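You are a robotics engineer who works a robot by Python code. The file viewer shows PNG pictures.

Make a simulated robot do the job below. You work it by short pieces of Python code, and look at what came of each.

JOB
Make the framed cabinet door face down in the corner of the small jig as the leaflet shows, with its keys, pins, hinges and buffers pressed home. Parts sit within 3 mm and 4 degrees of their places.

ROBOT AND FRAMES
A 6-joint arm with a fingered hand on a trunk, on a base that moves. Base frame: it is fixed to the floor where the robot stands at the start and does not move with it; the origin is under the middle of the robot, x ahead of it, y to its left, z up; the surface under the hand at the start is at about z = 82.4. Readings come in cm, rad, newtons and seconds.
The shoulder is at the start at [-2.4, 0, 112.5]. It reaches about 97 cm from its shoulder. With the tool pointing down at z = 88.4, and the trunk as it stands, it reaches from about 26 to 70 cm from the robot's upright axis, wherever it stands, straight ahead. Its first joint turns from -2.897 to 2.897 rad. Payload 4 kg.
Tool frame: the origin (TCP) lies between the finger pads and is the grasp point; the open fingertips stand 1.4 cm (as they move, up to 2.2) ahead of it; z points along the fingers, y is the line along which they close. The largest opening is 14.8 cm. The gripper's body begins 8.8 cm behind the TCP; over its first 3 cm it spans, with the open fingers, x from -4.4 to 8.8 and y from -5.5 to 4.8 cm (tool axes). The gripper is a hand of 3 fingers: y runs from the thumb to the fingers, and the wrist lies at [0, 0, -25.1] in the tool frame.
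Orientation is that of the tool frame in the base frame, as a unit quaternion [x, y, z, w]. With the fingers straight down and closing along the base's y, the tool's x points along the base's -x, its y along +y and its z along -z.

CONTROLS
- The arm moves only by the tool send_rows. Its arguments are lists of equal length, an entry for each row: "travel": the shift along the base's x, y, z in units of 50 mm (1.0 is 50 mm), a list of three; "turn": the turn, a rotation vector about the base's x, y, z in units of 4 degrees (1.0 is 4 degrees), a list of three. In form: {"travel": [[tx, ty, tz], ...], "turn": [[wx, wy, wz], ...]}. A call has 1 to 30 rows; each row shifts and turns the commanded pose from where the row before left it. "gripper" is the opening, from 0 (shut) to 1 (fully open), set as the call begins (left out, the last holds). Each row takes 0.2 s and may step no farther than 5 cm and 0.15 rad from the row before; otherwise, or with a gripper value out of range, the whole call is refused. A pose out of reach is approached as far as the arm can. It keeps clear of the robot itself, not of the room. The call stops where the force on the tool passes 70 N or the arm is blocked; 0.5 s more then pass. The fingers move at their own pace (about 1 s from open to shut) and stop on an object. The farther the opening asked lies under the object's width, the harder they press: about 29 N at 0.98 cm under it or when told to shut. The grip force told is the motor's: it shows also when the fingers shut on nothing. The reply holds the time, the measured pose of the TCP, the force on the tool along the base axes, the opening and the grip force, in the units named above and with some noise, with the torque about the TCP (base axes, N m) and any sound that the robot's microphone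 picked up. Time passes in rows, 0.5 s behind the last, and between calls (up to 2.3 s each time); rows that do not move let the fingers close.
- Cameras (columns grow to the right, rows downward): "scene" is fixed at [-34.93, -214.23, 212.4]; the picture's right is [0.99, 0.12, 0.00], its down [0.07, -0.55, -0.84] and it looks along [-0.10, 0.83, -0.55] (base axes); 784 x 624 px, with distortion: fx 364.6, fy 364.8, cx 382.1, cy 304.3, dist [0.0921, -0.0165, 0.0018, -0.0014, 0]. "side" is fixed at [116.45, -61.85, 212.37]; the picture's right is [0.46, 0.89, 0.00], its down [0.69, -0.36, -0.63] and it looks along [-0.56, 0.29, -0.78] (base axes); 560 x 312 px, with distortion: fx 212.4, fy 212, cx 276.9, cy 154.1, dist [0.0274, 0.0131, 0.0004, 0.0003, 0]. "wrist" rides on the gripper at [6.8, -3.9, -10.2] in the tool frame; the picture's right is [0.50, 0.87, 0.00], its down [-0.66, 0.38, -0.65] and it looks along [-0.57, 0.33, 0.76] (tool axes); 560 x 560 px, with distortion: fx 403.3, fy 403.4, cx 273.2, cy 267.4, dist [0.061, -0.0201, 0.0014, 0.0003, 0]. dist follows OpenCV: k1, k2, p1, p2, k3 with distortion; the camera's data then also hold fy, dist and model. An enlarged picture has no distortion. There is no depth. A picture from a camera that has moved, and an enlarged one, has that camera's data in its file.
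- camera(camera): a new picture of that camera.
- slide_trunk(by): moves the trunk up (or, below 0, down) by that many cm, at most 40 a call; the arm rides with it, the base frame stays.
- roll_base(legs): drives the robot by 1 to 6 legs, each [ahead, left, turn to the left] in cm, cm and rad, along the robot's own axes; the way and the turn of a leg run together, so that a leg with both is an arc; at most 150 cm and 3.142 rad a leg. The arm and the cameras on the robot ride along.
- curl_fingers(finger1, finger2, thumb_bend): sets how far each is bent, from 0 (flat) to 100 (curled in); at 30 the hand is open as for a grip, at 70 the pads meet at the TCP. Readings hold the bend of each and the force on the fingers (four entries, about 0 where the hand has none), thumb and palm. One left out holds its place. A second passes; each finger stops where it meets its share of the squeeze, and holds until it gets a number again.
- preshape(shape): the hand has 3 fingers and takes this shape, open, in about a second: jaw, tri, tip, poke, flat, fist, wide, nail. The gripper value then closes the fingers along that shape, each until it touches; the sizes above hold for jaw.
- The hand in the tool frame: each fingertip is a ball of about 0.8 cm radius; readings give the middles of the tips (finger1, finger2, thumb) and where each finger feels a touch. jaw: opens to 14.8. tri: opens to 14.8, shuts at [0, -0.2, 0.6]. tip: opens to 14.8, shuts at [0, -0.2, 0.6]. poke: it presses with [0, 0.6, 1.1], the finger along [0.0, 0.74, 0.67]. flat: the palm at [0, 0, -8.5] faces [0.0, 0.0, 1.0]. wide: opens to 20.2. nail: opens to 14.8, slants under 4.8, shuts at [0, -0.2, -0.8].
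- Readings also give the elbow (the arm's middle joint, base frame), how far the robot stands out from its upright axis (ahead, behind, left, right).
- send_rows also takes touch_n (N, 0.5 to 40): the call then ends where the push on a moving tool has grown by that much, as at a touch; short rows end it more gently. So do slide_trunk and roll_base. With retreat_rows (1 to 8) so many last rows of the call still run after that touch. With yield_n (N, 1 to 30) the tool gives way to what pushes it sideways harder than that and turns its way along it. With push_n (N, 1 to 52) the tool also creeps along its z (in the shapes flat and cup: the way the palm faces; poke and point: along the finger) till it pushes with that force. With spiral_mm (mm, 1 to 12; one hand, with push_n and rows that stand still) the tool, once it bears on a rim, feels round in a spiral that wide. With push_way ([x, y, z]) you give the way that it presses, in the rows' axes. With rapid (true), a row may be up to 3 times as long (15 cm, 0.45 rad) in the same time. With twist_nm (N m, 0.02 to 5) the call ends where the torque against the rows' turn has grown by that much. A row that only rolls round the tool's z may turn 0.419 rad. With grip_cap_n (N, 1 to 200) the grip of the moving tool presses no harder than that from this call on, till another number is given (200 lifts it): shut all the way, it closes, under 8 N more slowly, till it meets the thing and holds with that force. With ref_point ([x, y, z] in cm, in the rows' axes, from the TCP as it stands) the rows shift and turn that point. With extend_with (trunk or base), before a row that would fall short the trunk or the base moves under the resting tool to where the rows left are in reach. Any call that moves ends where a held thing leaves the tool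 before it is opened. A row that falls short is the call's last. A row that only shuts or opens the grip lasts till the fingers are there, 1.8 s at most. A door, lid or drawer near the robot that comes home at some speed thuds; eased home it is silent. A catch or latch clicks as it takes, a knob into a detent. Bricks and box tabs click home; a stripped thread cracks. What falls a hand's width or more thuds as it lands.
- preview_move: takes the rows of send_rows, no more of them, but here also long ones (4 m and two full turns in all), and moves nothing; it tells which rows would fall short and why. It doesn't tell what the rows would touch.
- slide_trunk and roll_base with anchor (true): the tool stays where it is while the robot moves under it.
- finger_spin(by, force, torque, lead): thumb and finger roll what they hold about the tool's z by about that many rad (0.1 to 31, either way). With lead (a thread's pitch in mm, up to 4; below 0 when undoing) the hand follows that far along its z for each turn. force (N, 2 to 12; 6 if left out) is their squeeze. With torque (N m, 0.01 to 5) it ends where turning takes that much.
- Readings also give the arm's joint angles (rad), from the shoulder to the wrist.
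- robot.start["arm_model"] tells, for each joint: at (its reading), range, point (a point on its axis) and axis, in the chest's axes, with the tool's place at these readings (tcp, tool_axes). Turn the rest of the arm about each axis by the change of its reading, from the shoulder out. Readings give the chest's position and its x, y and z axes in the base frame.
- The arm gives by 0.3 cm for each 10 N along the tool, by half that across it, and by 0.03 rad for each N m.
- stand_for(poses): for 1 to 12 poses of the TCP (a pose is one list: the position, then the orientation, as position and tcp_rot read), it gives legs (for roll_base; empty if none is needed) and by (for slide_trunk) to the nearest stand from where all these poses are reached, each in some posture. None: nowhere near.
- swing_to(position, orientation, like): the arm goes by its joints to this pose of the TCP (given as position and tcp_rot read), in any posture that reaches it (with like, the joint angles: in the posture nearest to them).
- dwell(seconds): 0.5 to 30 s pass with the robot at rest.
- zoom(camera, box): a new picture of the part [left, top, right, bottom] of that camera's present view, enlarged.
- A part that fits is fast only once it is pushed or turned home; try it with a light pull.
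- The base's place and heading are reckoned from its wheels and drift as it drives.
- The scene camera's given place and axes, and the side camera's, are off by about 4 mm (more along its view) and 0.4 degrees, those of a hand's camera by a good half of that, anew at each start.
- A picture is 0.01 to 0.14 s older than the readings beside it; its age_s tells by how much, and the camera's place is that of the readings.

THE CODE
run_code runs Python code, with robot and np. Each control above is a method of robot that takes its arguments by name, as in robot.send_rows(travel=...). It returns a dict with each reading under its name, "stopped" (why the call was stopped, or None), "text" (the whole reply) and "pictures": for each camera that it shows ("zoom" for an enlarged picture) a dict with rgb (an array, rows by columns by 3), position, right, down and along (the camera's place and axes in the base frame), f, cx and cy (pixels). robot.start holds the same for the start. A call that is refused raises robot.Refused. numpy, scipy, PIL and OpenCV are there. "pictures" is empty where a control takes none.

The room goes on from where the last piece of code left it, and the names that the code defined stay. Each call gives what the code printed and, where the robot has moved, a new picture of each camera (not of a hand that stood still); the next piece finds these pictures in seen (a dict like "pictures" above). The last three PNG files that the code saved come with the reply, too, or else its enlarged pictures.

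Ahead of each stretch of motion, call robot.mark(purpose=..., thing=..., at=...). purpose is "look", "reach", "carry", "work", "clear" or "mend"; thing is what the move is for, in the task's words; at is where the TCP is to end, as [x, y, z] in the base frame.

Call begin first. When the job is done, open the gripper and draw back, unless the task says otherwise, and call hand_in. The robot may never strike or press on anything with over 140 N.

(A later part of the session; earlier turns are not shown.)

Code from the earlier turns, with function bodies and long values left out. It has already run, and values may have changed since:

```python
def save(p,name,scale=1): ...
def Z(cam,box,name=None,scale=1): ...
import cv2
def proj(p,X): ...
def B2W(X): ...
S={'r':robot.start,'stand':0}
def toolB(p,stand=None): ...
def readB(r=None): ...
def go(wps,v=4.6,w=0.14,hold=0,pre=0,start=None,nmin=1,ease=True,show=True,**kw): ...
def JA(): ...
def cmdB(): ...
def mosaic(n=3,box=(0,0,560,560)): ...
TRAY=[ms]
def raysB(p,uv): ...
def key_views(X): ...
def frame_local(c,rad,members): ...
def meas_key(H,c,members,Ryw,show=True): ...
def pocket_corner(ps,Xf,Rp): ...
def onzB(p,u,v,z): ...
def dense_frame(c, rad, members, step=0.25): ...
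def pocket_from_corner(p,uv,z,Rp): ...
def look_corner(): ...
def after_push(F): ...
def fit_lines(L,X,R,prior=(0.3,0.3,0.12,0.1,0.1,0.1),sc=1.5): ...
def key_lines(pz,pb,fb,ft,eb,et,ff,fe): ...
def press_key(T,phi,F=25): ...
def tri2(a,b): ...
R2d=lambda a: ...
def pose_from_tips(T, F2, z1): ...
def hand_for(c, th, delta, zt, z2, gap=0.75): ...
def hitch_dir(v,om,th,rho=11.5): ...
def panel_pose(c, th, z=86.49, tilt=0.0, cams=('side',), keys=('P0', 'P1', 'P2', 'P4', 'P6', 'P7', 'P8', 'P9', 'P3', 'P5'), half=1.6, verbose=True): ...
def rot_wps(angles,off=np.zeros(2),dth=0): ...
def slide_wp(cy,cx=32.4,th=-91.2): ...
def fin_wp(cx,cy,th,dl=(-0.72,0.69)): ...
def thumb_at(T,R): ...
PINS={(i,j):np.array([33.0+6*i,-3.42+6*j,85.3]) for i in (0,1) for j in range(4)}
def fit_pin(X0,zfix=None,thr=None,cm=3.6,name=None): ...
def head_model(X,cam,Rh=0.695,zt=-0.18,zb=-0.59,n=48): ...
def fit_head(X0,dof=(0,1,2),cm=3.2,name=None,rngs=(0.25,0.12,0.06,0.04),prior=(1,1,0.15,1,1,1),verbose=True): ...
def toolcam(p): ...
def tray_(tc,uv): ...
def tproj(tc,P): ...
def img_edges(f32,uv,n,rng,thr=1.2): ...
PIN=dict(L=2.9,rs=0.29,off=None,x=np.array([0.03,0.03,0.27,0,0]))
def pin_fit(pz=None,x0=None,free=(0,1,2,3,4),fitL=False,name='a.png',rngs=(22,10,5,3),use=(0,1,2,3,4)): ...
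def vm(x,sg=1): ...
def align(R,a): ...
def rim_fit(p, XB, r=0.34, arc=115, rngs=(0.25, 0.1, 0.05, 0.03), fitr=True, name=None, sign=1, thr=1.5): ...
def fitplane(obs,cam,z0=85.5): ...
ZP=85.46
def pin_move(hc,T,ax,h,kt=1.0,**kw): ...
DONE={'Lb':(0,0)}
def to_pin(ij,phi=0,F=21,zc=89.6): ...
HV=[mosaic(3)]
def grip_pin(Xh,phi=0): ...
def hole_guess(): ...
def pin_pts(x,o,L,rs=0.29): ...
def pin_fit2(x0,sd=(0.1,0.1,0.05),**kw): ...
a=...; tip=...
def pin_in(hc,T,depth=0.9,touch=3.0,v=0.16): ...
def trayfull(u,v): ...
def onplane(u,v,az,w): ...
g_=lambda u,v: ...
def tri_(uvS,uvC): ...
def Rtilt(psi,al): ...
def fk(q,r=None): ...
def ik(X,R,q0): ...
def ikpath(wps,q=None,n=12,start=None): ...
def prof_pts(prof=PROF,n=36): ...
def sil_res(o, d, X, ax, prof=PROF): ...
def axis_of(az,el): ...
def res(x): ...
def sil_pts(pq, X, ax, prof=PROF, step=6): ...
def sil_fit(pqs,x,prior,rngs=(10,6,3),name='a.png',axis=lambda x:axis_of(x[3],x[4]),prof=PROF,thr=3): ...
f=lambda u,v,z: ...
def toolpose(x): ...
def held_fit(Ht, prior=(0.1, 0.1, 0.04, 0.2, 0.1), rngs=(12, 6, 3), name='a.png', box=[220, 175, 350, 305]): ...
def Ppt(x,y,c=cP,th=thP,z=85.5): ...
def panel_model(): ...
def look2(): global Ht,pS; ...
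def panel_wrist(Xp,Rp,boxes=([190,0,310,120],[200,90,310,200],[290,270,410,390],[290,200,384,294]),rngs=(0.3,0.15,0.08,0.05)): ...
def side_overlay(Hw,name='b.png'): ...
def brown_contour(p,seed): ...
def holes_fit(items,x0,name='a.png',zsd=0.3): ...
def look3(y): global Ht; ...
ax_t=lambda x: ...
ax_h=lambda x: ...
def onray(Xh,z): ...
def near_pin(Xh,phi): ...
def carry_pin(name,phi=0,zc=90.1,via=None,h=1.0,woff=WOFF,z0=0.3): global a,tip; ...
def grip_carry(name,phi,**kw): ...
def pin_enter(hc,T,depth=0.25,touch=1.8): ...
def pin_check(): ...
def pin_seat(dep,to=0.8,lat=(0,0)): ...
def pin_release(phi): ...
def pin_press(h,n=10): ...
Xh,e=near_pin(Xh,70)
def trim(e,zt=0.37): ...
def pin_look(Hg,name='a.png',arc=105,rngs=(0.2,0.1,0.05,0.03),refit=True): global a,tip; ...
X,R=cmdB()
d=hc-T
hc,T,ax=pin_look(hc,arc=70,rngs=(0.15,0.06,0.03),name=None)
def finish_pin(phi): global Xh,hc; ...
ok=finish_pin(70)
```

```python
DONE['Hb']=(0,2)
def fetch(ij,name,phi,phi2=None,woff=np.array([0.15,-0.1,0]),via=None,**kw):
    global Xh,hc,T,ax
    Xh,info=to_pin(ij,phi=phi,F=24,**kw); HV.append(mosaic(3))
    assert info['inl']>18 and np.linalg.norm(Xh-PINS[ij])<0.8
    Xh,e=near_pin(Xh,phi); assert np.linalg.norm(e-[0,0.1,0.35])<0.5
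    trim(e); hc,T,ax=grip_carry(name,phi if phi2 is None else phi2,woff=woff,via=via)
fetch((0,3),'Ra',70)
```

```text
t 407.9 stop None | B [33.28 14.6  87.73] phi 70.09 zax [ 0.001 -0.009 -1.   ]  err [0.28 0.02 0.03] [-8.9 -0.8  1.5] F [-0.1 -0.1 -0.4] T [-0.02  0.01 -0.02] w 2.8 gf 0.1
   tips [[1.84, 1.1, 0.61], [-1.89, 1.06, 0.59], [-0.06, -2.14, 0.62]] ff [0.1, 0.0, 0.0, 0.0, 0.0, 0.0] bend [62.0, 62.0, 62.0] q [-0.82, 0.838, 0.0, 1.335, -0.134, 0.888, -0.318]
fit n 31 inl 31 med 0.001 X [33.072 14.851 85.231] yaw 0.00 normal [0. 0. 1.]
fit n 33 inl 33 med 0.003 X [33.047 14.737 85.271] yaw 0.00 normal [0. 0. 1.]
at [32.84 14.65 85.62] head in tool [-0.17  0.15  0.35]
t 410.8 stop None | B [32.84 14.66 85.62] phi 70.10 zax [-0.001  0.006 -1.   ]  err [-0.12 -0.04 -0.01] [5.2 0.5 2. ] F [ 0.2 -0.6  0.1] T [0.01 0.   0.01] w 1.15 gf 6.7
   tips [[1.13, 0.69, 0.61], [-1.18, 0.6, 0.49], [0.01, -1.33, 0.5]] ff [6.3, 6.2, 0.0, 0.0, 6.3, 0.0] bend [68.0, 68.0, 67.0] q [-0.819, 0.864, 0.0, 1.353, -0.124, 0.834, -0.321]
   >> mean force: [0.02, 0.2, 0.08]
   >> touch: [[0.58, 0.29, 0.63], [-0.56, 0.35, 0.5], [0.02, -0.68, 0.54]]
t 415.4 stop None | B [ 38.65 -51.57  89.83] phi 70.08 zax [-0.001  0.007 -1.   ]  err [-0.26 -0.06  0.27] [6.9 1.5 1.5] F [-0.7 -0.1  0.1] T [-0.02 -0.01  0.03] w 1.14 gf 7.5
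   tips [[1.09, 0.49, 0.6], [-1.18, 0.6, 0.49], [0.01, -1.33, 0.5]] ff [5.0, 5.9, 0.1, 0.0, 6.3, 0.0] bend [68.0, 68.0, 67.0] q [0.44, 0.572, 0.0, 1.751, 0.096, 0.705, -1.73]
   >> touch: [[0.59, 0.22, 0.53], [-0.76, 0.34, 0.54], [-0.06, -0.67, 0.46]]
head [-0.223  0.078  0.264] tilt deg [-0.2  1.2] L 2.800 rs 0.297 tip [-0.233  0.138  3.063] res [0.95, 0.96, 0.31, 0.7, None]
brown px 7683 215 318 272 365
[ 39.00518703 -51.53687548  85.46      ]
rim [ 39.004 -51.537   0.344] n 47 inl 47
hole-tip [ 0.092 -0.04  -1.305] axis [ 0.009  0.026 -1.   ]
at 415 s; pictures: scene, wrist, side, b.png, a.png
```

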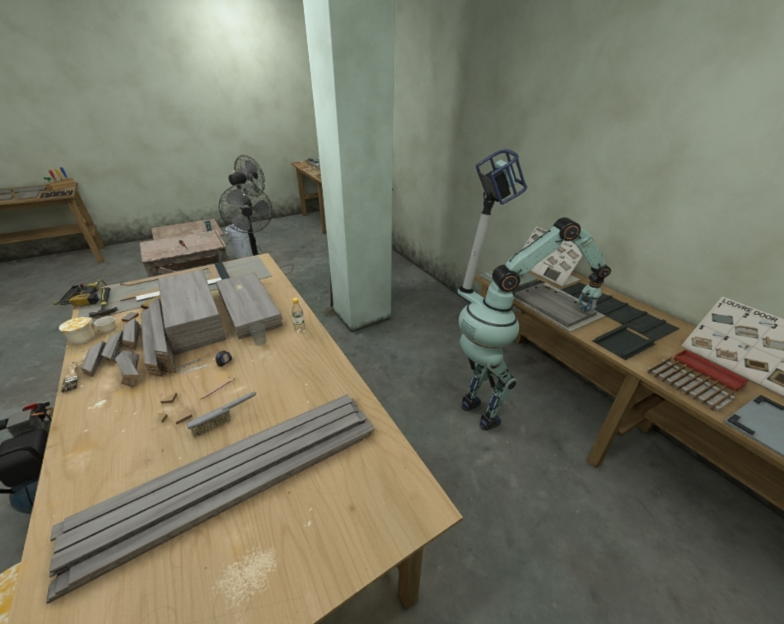

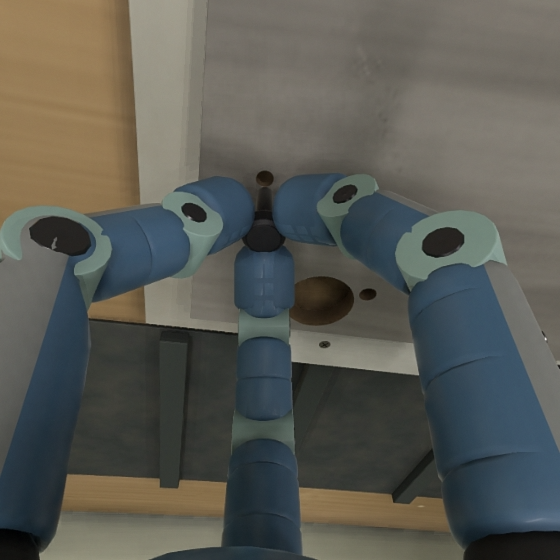

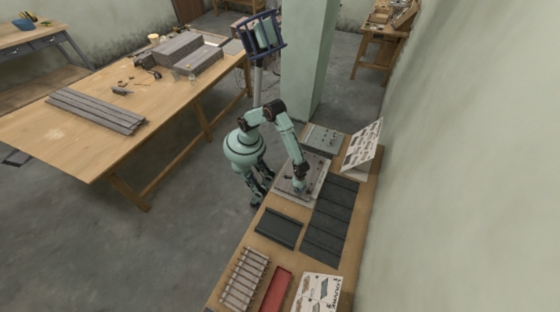

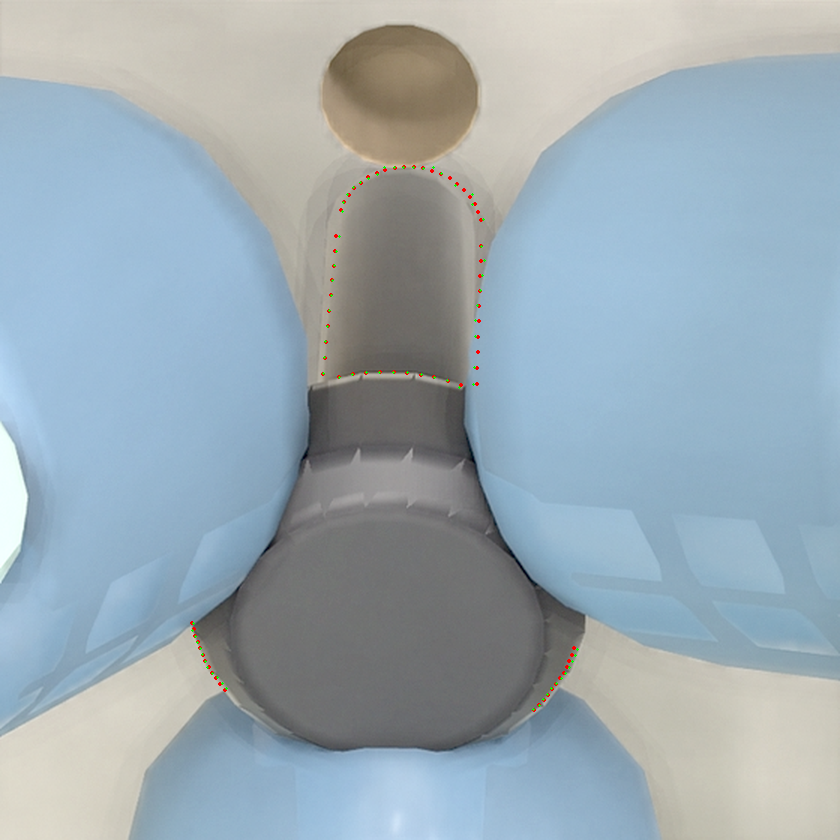

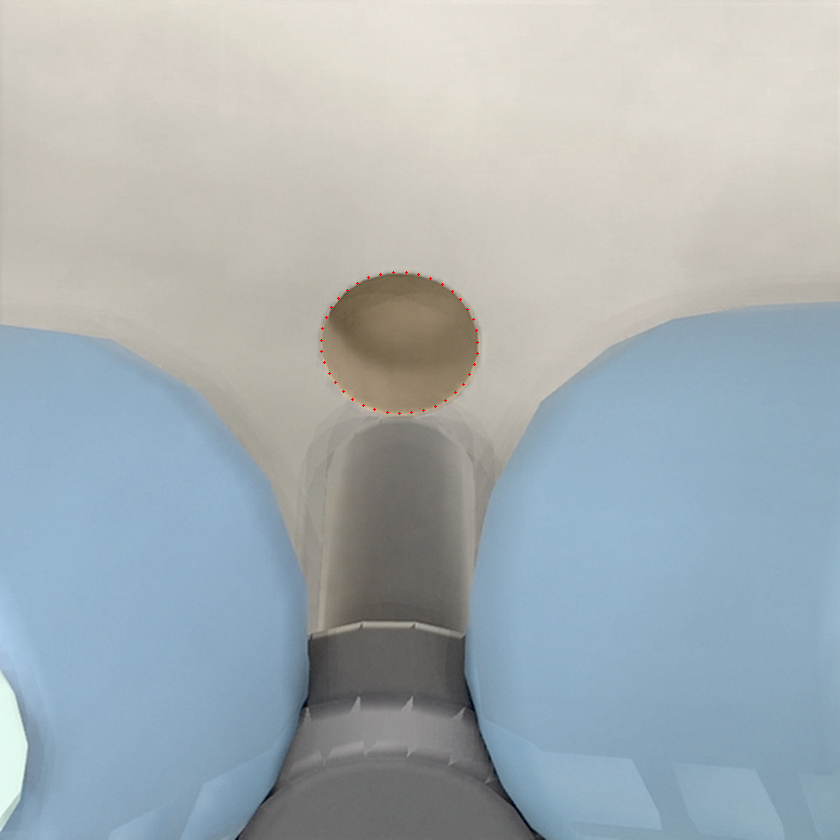

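```python
def to_mouth(g=0.7,h=0.3):
    global hc,T,ax
    X,R=cmdB(); d=hc-T
    go([(X+[g*d[0],g*d[1],d[2]+h],R)],v=0.35,touch_n=1.5)
    z0=PIN['x'][2]; hc,T,ax=pin_look(hc,arc=70,rngs=(0.2,0.1,0.05,0.03),name=None)
def side_step():
    global hc,T,ax
    X,R=cmdB(); d=hc-T
    go([(X+[d[0]*0.9,d[1]*0.9,(d[2]+0.23)],R)],v=0.12,touch_n=1.5,ease=False)
    hc,T,ax=pin_look(hc,arc=70,rngs=(0.15,0.06,0.03),name=None)
to_mouth()
```

```text
t 416.7 stop None | B [ 38.76 -51.5   88.6 ] phi 70.18 zax [ 0.     0.004 -1.   ]  err [-0.06  0.07 -0.08] [ 1.1 -1.   2.4] F [ 0.4 -0.2 -0.2] T [-0.03 -0.   -0.03] w 1.14 gf 6.9
   tips [[1.09, 0.49, 0.6], [-1.18, 0.6, 0.49], [0.01, -1.33, 0.5]] ff [5.1, 6.1, 0.0, 0.1, 6.2, 0.1] bend [68.0, 68.0, 67.0] q [0.436, 0.599, 0.0, 1.745, 0.096, 0.682, -1.726]
   >> touch: [[0.53, 0.24, 0.58], [-0.7, 0.3, 0.58], [-0.09, -0.68, 0.56]]
head [-0.254  0.086  0.315] tilt deg [-0.5  0.7] L 2.800 rs 0.297 tip [-0.278  0.12   3.115] res [0.21, 1.09, 0.19, 0.35, None]
rim [ 38.898 -51.468   0.344] n 47 inl 43
hole-tip [-0.168  0.001 -0.024] axis [ 0.013  0.013 -1.   ]
at 417 s; pictures: scene, wrist, side, b.png
```

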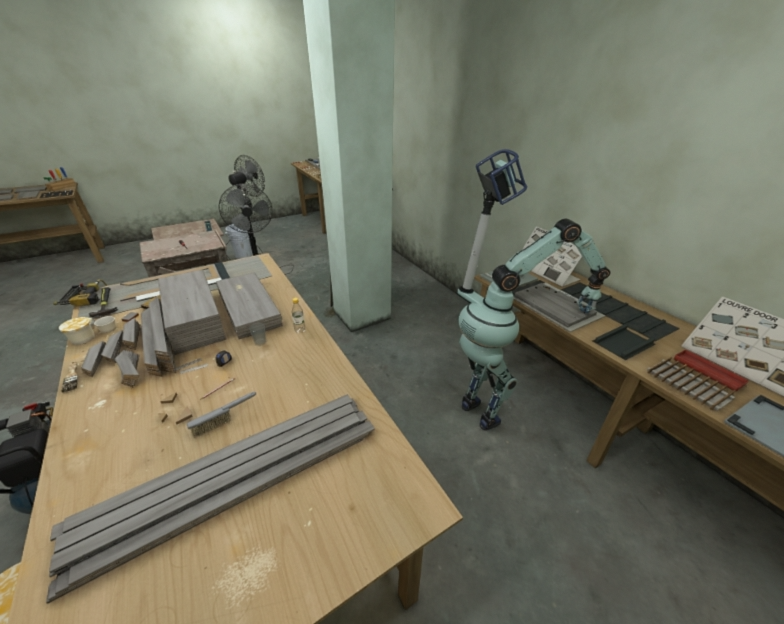

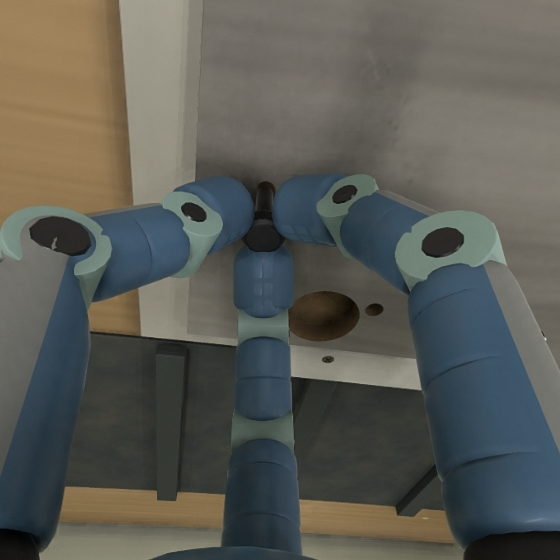

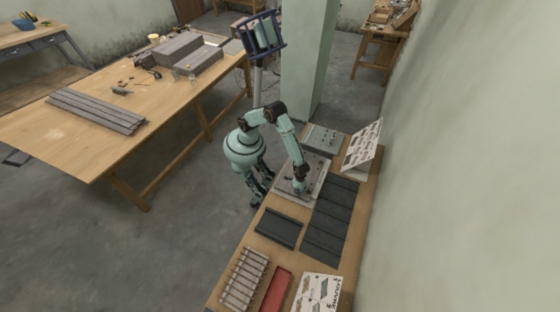

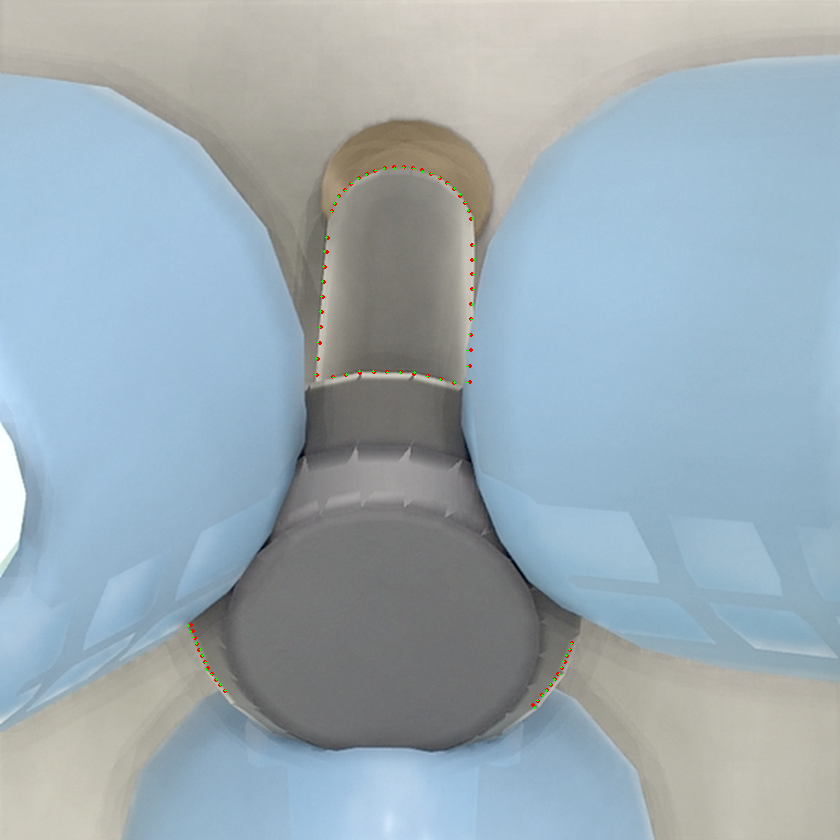

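```python
print(readB()[0],cmdB()[0],fk(S['r']['joint angles'])[0])
X,R=cmdB(); go([(X+[-0.1,0.005,0],R),(X+[-0.1,0.005,-0.35],R)],v=0.11,touch_n=1.5,ease=False)
dep,dv=pin_check()
```

```text
[ 38.91978382 -51.54699101  88.65      ] [ 38.82615559 -51.57141142  88.68183145] [ 38.79213036 -51.45365459  88.50575377]
t 417.9 stop None | B [ 38.69 -51.49  88.33] phi 70.15 zax [-0.002  0.005 -1.   ]  err [-0.03  0.08 -0.01] [1.5 0.8 2. ] F [-0.2  0.4 -0.1] T [-0.01  0.03 -0.03] w 1.14 gf 7.3
   tips [[1.09, 0.49, 0.6], [-1.18, 0.6, 0.49], [0.01, -1.33, 0.5]] ff [5.1, 6.1, 0.0, 0.1, 6.2, 0.0] bend [68.0, 68.0, 67.0] q [0.435, 0.602, 0.0, 1.751, 0.098, 0.674, -1.728]
   >> touch: [[0.6, 0.12, 0.59], [-0.75, 0.34, 0.5], [-0.13, -0.73, 0.46]]
head [-0.254  0.087  0.312] tilt deg [-0.3  0.3] L 2.800 rs 0.297 tip [-0.267  0.102  3.111] res [None, 0.69, 0.15, 0.41, None]
depth 0.25 head moved px [0.  0.5]
at 418 s; pictures: scene, wrist, side, a.png
```

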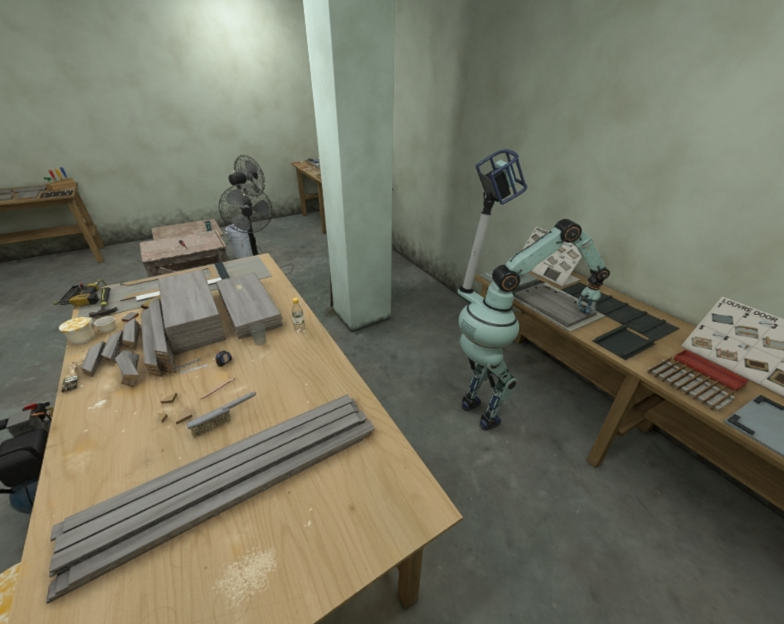

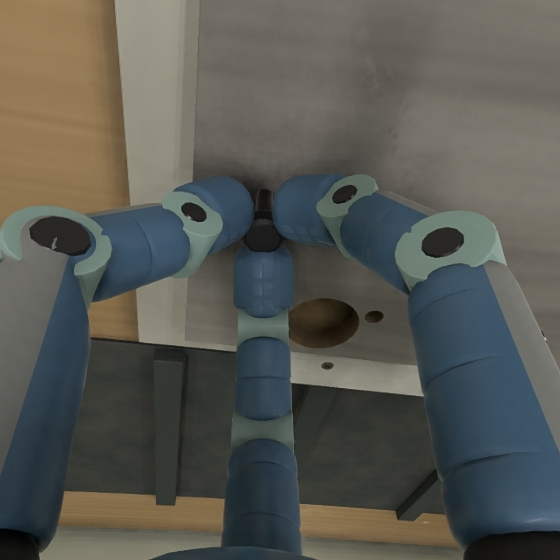

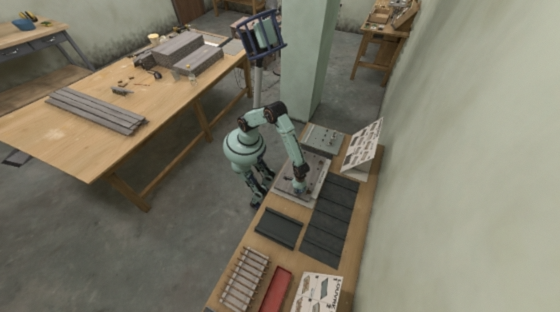

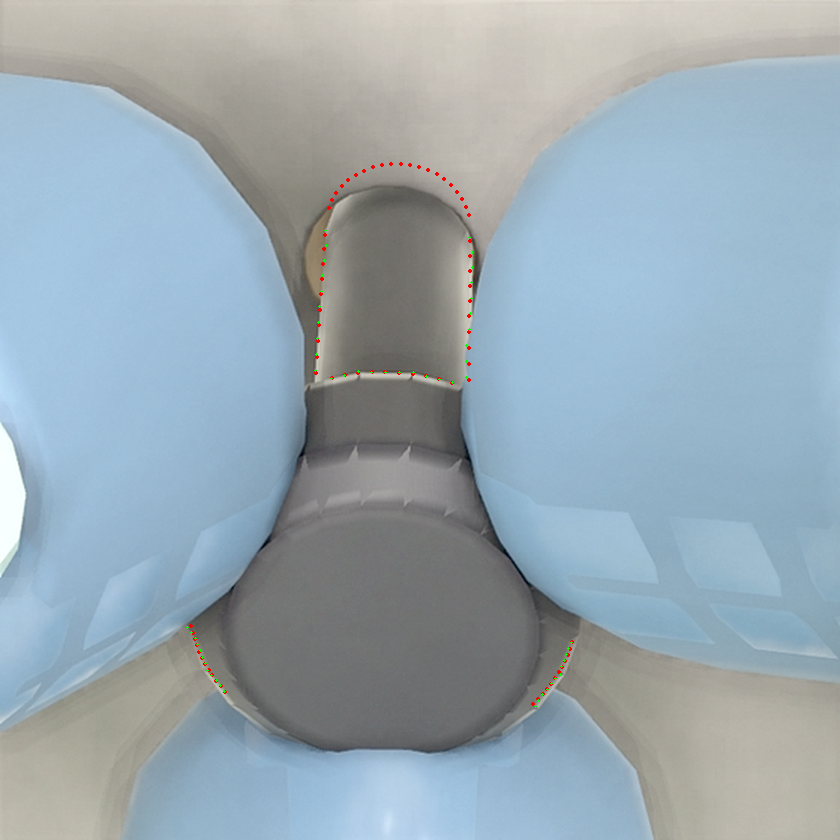

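```python
def finish2(phi,dep):
    global hc,Xh
    dep,dv=pin_seat(dep,to=0.76,lat=ax[:2]*1.0)
    if S['r']['grip_width']<0.7 or dep<0.5: print('CHECK2'); return False
    hc,Xh=pin_release(phi)
    if np.linalg.norm((Xh-hc)[:2])>0.22: print('LEAN'); return False
    return pin_press(hc)
ok=finish2(70,dep); print(ok)
```

```text
t 419.5 stop stopped in row 4: the force on the tool changed by as much as was asked; the commanded pose now lies on the row's line, as far along as the tool got | B [ 38.7  -51.47  87.84] phi 70.04 zax [-0.002  0.004 -1.   ]  F [ 0.  -0.3  0.8] T [-0.04  0.    0.04] w 1.14 gf 7.3
   tips [[1.09, 0.49, 0.6], [-1.18, 0.6, 0.49], [0.01, -1.33, 0.5]] ff [5.6, 6.6, 0.0, 0.1, 6.4, 0.0] bend [68.0, 68.0, 67.0] q [0.435, 0.611, 0.0, 1.749, 0.098, 0.667, -1.728]
   >> touch: [[0.64, 0.19, 0.64], [-0.74, 0.36, 0.56], [-0.08, -0.66, 0.53]]
   >> stopped in row 4: the force on the tool changed by as much as was asked; the commanded pose now lies on the row's line, as far along as the tool got
head [-0.25   0.108  0.359] tilt deg [-5.6  2.6] L 2.800 rs 0.297 tip [-0.522  0.236  3.143] res [None, 0.27, 0.25, 0.24, None]
depth 0.73 head moved px [ 4.2 -3.9]
rim [ 39.032 -51.642   0.344] n 47 inl 34
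fit n 27 inl 27 med 0.003 X [ 38.997 -51.612  87.656] yaw 0.00 normal [0. 0. 1.]
lean [-0.03  0.03] hole in tool [-0.25  0.16  3.98] head in tool [-0.2   0.18  1.79]
t 423.7 stop None | B [ 38.82 -51.56  87.51] phi 70.05 zax [-0.001  0.006 -1.   ]  F [-2.9  2.4 17.9] T [0.08 0.11 0.  ] w 0.01 gf 12.1
   tips [[0.5, 0.29, 0.62], [-0.62, 0.23, 0.63], [0.06, -0.76, 0.53]] ff [0.0, 0.0, 0.0, 0.0, 0.0, 0.1] bend [71.0, 70.0, 70.0] q [0.433, 0.625, 0.0, 1.735, 0.099, 0.668, -1.728]
   >> mean force: [-2.3, 0.46, 8.35]
   >> heard: snap
True
at 424 s; pictures: scene, wrist, side, a.png, b.png
```

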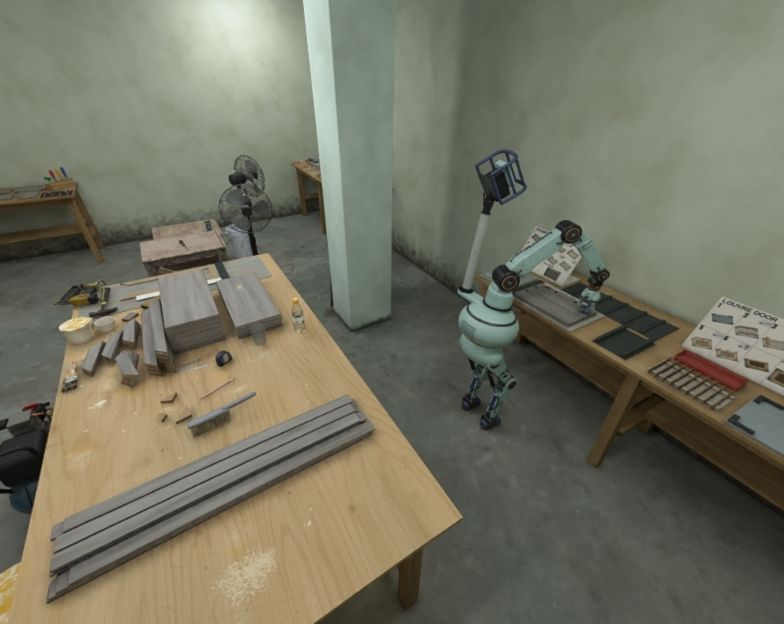

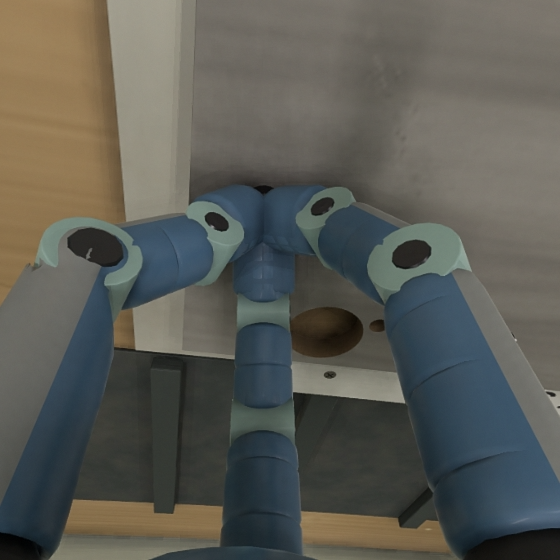

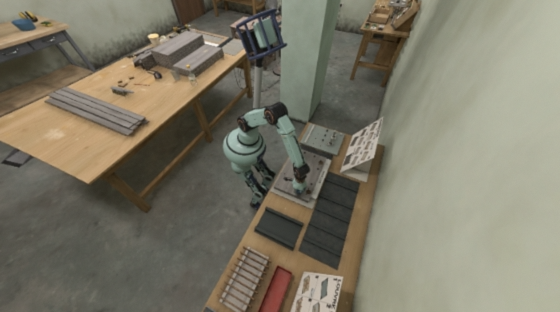

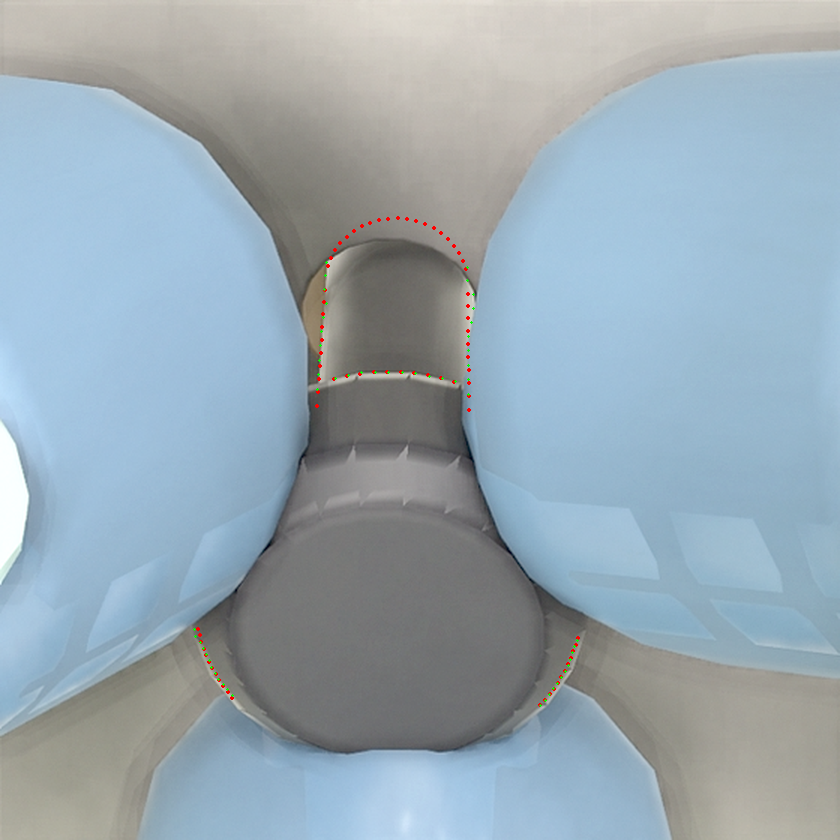

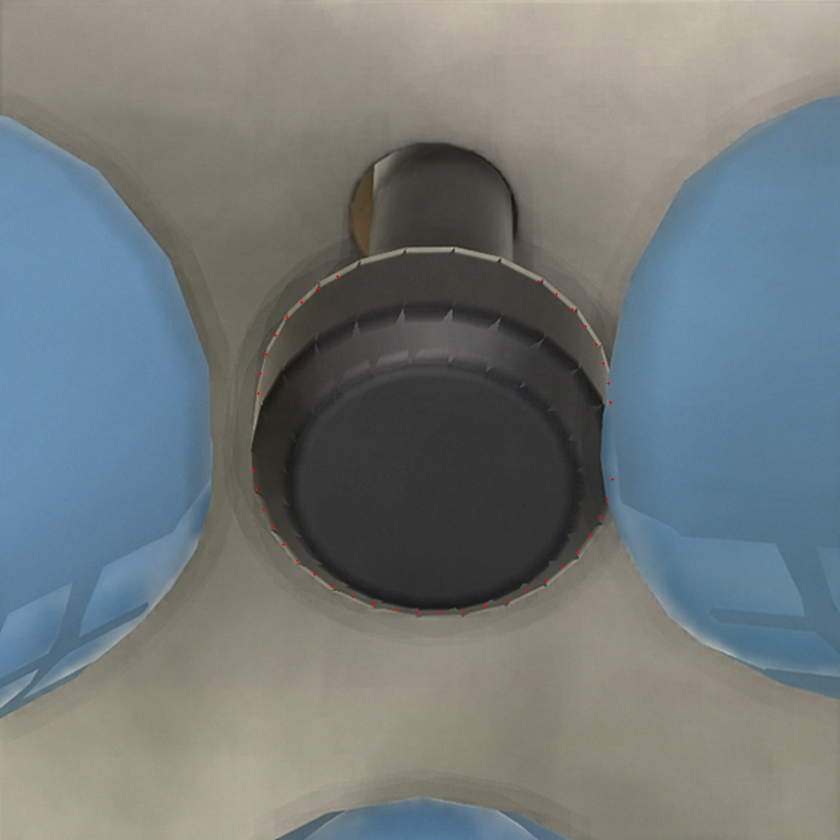

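```python
DONE['Ra']=(0,3)
print(len(HV),[len(h) for h in HV],type(TRAY),len(TRAY))
def virt(ps,target,f=1500,w=1000,h=1000,up=np.array([0,0,1.])):
    o=np.array(ps[0]['position']); al=B2W(target)-o; al/=np.linalg.norm(al); ri=np.cross(al,up); ri/=np.linalg.norm(ri); dn=np.cross(al,ri)
    uu,vv=np.meshgrid(np.arange(w)-w/2,np.arange(h)-h/2); P=o+al+uu[...,None]/f*ri+vv[...,None]/f*dn; out=np.zeros((h,w,3),np.uint8); best=np.full((h,w),-1.)
    for p in ps:
        q=dict(p); q['position']=o; uv=proj(q,P).astype(np.float32); H,W=p['rgb'].shape[:2]; d=np.minimum(np.minimum(uv[...,0],W-1-uv[...,0]),np.minimum(uv[...,1],H-1-uv[...,1])); d[((P-o)@p['along'])<=0]=-1
        im=cv2.remap(p['rgb'],uv[...,0],uv[...,1],cv2.INTER_CUBIC); m=(d>best)&(d>0); out[m]=im[m]; best[m]=d[m]
    return dict(rgb=out,position=o,right=ri,down=dn,along=al,f=f,fy=f,cx=w/2,cy=h/2)
V1=virt(HV[1],np.array([45.5,6.5,87.5]),f=1300,w=1200,h=900); save(np.clip(V1['rgb']*1.4,0,255).astype(np.uint8),'a.png')
V2=virt(HV[3],np.array([46,9,87]),f=1300,w=1200,h=900); save(np.clip(V2['rgb']*1.4,0,255).astype(np.uint8),'b.png')
V3=virt(HV[2],np.array([46,7,87]),f=1300,w=1200,h=900); save(np.clip(V3['rgb']*1.4,0,255).astype(np.uint8),'c.png')
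```

```text
4 [9, 9, 9, 9] <class 'list'> 2
at 424 s; pictures: a.png, b.png, c.png
```

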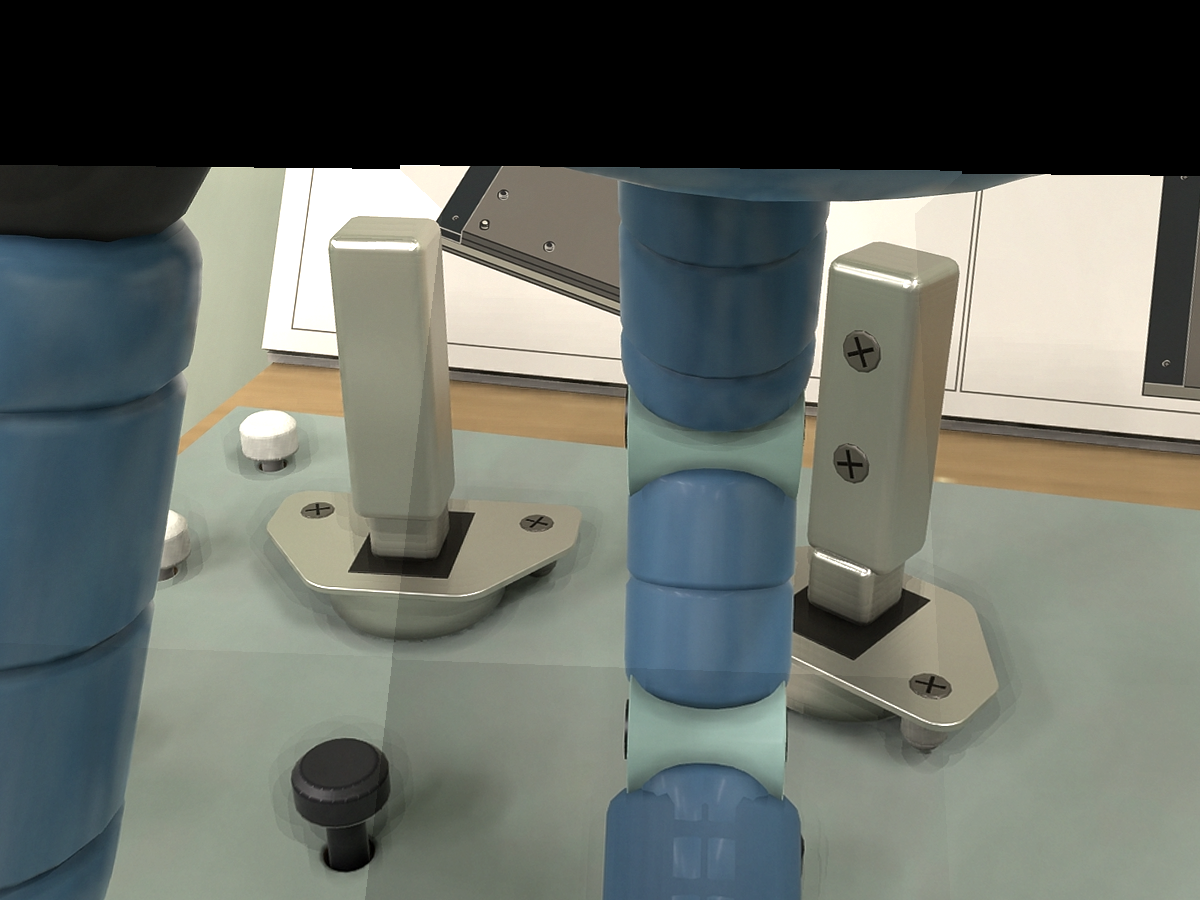

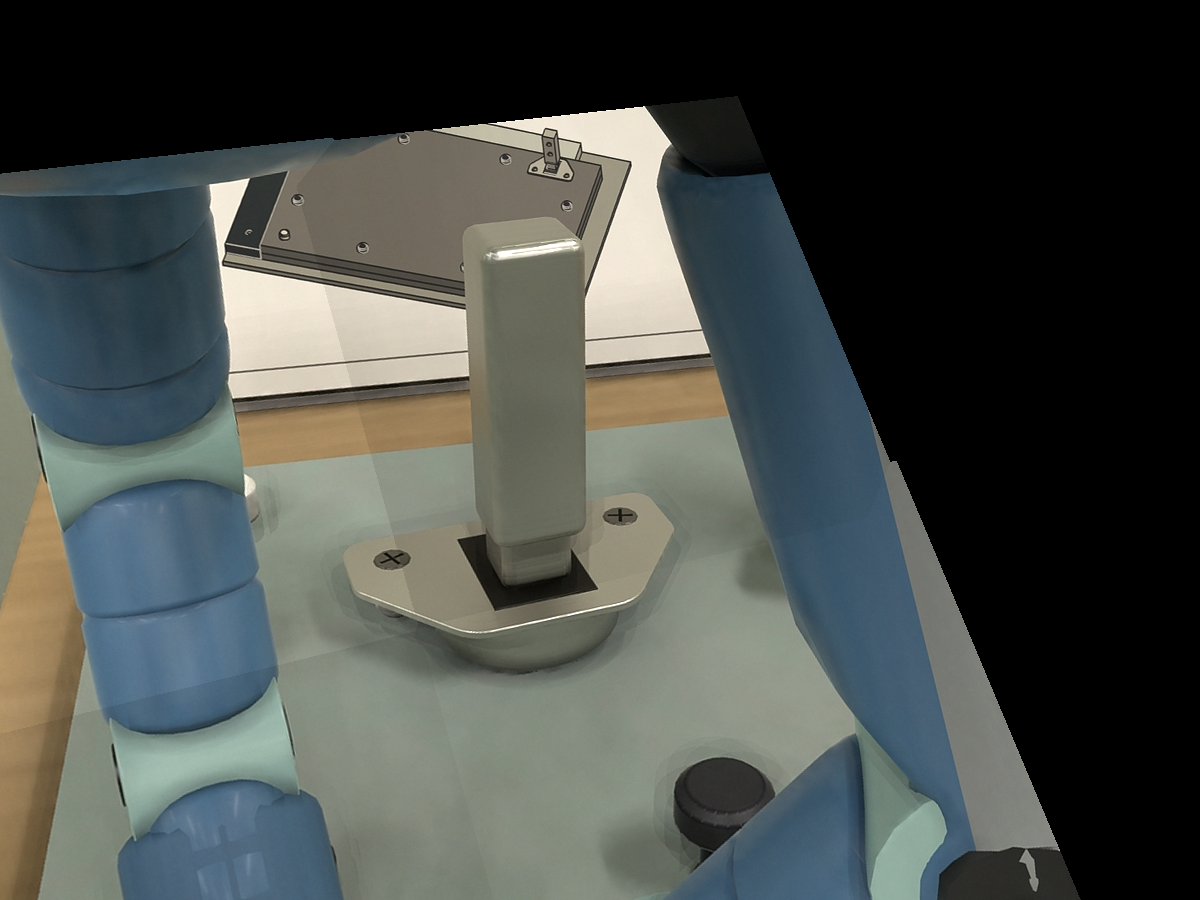

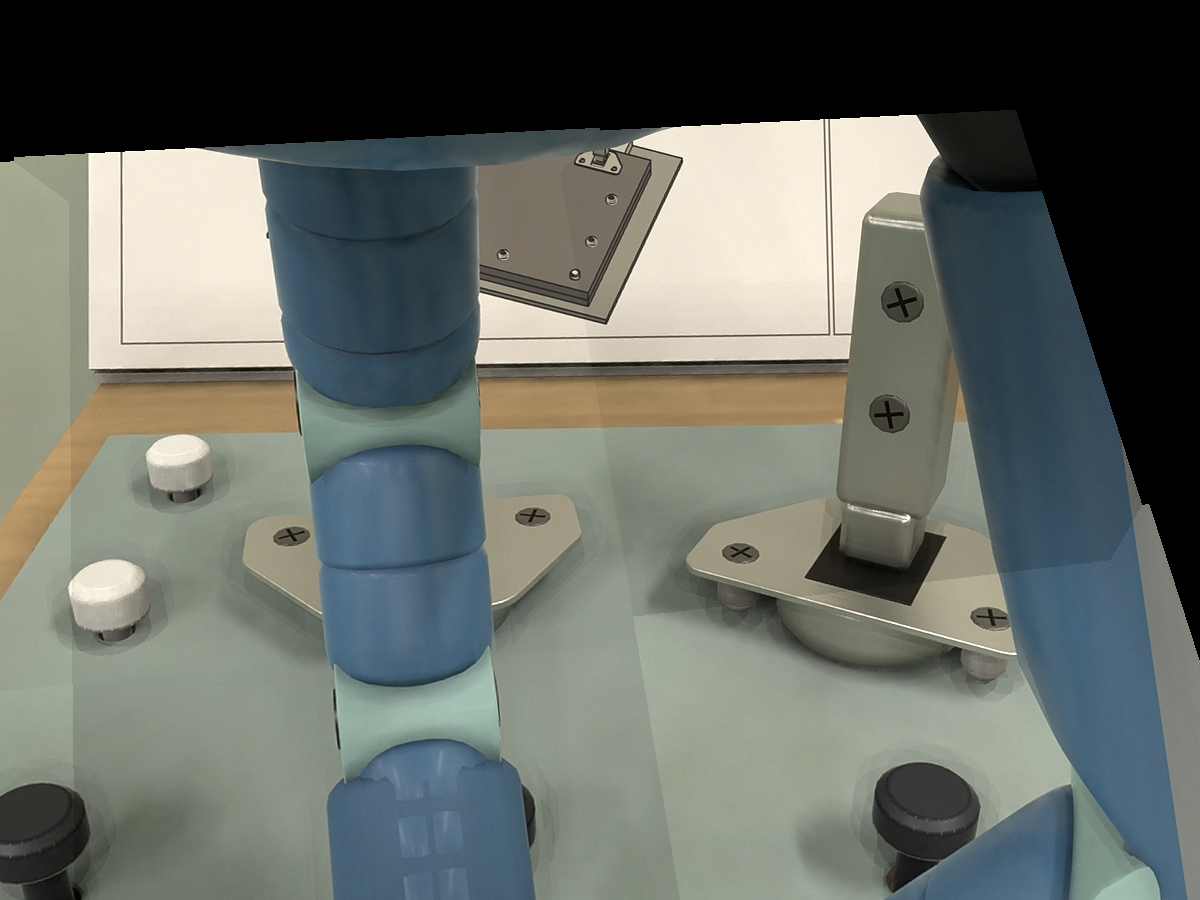

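```python
def triN(*obs):
    A=np.zeros((3,3)); b=np.zeros(3); rs=[]
    for p,uv in obs:
        o,d=raysB(p,np.array([uv],float)); d=d[0]/np.linalg.norm(d[0]); M=np.eye(3)-np.outer(d,d); A+=M; b+=M@o; rs.append((o,M))
    X=np.linalg.solve(A,b); return X.round(2),round(max(np.linalg.norm(M@(X-o)) for o,M in rs),2)
print('h2 screwL',triN((V1,(317,510)),(V2,(392,559)),(V3,(290,536))),'screwR',triN((V1,(537,522)),(V2,(620,515)),(V3,(532,516))))
print('h2 sq',triN((V1,(348,571)),(V2,(496,610))),triN((V1,(448,578)),(V2,(597,589))))
print('h2 top',triN((V1,(335,240)),(V2,(484,257))),triN((V1,(420,245)),(V2,(578,245))))
print('h2 arm bottom',triN((V1,(357,513)),(V2,(494,541))),triN((V1,(438,518)),(V2,(583,528))))
print('h1 screwR',triN((V1,(930,685)),(V3,(989,617))),'arm screws',triN((V1,(861,351)),(V3,(902,302))),triN((V1,(850,463)),(V3,(889,413))),'sq',triN((V1,(855,659)),(V3,(910,605))),triN((V1,(930,600)),(V3,(946,537))))
print('buf far',triN((V1,(269,423)),(V3,(179,448))))
for nm,V,uvs in (('h2',V2,[(392,559),(620,515),(496,610),(597,589),(458,538),(346,548),(353,594),(478,636),(632,604),(676,530),(642,491)]),('h1',V3,[(740,552),(989,617),(805,577),(910,605),(946,537),(686,572),(714,523),(830,498)])):
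    print(nm,[tuple(onzB(V,u,v,84.95)[:2].round(2)) for u,v in uvs])
```

```text
h2 screwL (array([46.78, 12.78, 84.8 ]), np.float64(0.05)) screwR (array([47.39,  8.27, 84.8 ]), np.float64(0.05))
h2 sq (array([44.68, 11.16, 84.8 ]), np.float64(0.01)) (array([44.98,  9.29, 84.75]), np.float64(0.0))
h2 top (array([45.17, 11.04, 91.05]), np.float64(0.02)) (array([45.24,  9.53, 91.09]), np.float64(0.0))
h2 arm bottom (array([45.14, 11.08, 85.86]), np.float64(0.04)) (array([45.18,  9.5 , 85.91]), np.float64(0.01))
h1 screwR (array([43.64,  0.51, 84.9 ]), np.float64(0.05)) arm screws (array([45.21,  2.16, 89.96]), np.float64(0.05)) (array([45.21,  2.17, 87.98]), np.float64(0.05)) sq (array([44.08,  1.74, 84.88]), np.float64(0.04)) (array([46.18,  0.56, 84.93]), np.float64(0.05))
buf far (array([50.9 , 15.95, 84.57]), np.float64(0.06))
h2 [(np.float64(46.5), np.float64(12.79)), (np.float64(47.1), np.float64(8.34)), (np.float64(44.45), np.float64(11.2)), (np.float64(44.69), np.float64(9.36)), (np.float64(46.96), np.float64(11.51)), (np.float64(47.08), np.float64(13.58)), (np.float64(45.5), np.float64(13.55)), (np.float64(43.76), np.float64(11.61)), (np.float64(44.09), np.float64(8.88)), (np.float64(46.31), np.float64(7.45)), (np.float64(47.93), np.float64(7.69))]
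h1 [(np.float64(45.83), np.float64(4.45)), (np.float64(43.65), np.float64(0.51)), (np.float64(44.97), np.float64(3.4)), (np.float64(44.05), np.float64(1.76)), (np.float64(46.24), np.float64(0.55)), (np.float64(45.19), np.float64(5.49)), (np.float64(46.87), np.float64(4.81)), (np.float64(47.76), np.float64(2.44))]
at 424 s; pictures: none, as the robot has not moved
```

```python
fetch((1,1),'Rb',110,woff=np.array([0.1,-0.1,0]))
```

```text
t 427.4 stop None | B [39.02  2.66 87.9 ] phi 109.96 zax [ 0.006 -0.005 -1.   ]  err [0.02 0.08 0.2 ] [-4.7 -5.5 -0.7] F [-0.8 -0.4 -0.5] T [-0.03 -0.02 -0.02] w 2.78 gf 0.1
   tips [[1.87, 1.19, 0.63], [-1.93, 1.08, 0.62], [0.03, -2.19, 0.58]] ff [0.1, 0.0, 0.0, 0.1, 0.0, 0.1] bend [62.0, 63.0, 62.0] q [-0.606, 0.735, 0.0, 1.506, -0.115, 0.792, -1.234]
fit n 38 inl 38 med 0.003 X [39.003  2.894 85.258] yaw 0.00 normal [0. 0. 1.]
fit n 30 inl 30 med 0.002 X [39.018  2.691 85.312] yaw 0.00 normal [0. 0. 1.]
at [39.27  2.51 85.82] head in tool [0.17 0.26 0.51]
trim [-0.21  0.09 -0.14]
t 430.5 stop None | B [39.    2.81 85.58] phi 109.99 zax [-0.003  0.    -1.   ]  err [ 0.19 -0.13  0.15] [-0.1  1.9 -0.3] F [-1.4 -0.5 -0.4] T [0.01 0.   0.01] w 1.04 gf 5.4
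   tips [[1.2, 0.64, 0.66], [-1.09, 0.59, 0.42], [0.11, -1.19, 0.63]] ff [4.8, 4.4, 0.0, 0.0, 4.4, 0.0] bend [67.0, 68.0, 67.0] q [-0.6, 0.778, 0.0, 1.497, -0.106, 0.759, -1.243]
   >> mean force: [-0.07, 0.05, 0.0]
   >> touch: [[0.75, 0.38, 0.61], [-0.64, 0.33, 0.48], [0.02, -0.62, 0.63]]
t 434.8 stop None | B [ 31.01 -51.88  89.75] phi 109.92 zax [-0.003  0.002 -1.   ]  err [ 0.08 -0.3   0.19] [ 1.6  2.6 -1.4] F [ 0.  -0.1 -0.2] T [ 0.02 -0.01  0.03] w 1.05 gf 6.8
   tips [[1.2, 0.64, 0.66], [-1.06, 0.69, 0.46], [0.03, -1.08, 0.5]] ff [6.2, 6.0, 0.1, 0.0, 5.8, 0.1] bend [67.0, 68.0, 67.0] q [0.513, 0.457, 0.0, 2.002, 0.12, 0.574, -2.527]
   >> touch: [[0.75, 0.47, 0.58], [-0.56, 0.47, 0.46], [-0.07, -0.58, 0.63]]
head [-0.108  0.243  0.193] tilt deg [ 1.5 -2.2] L 2.800 rs 0.297 tip [-0.035  0.137  2.99 ] res [0.58, 1.15, 0.32, 0.61, None]
brown px 7831 269 373 257 351
[ 30.89942786 -51.5252917   85.46      ]
rim [ 30.907 -51.523   0.344] n 47 inl 47
hole-tip [-0.079  0.21  -1.296] axis [-0.014 -0.043 -0.999]
at 435 s; pictures: scene, wrist, side, b.png, a.png
```

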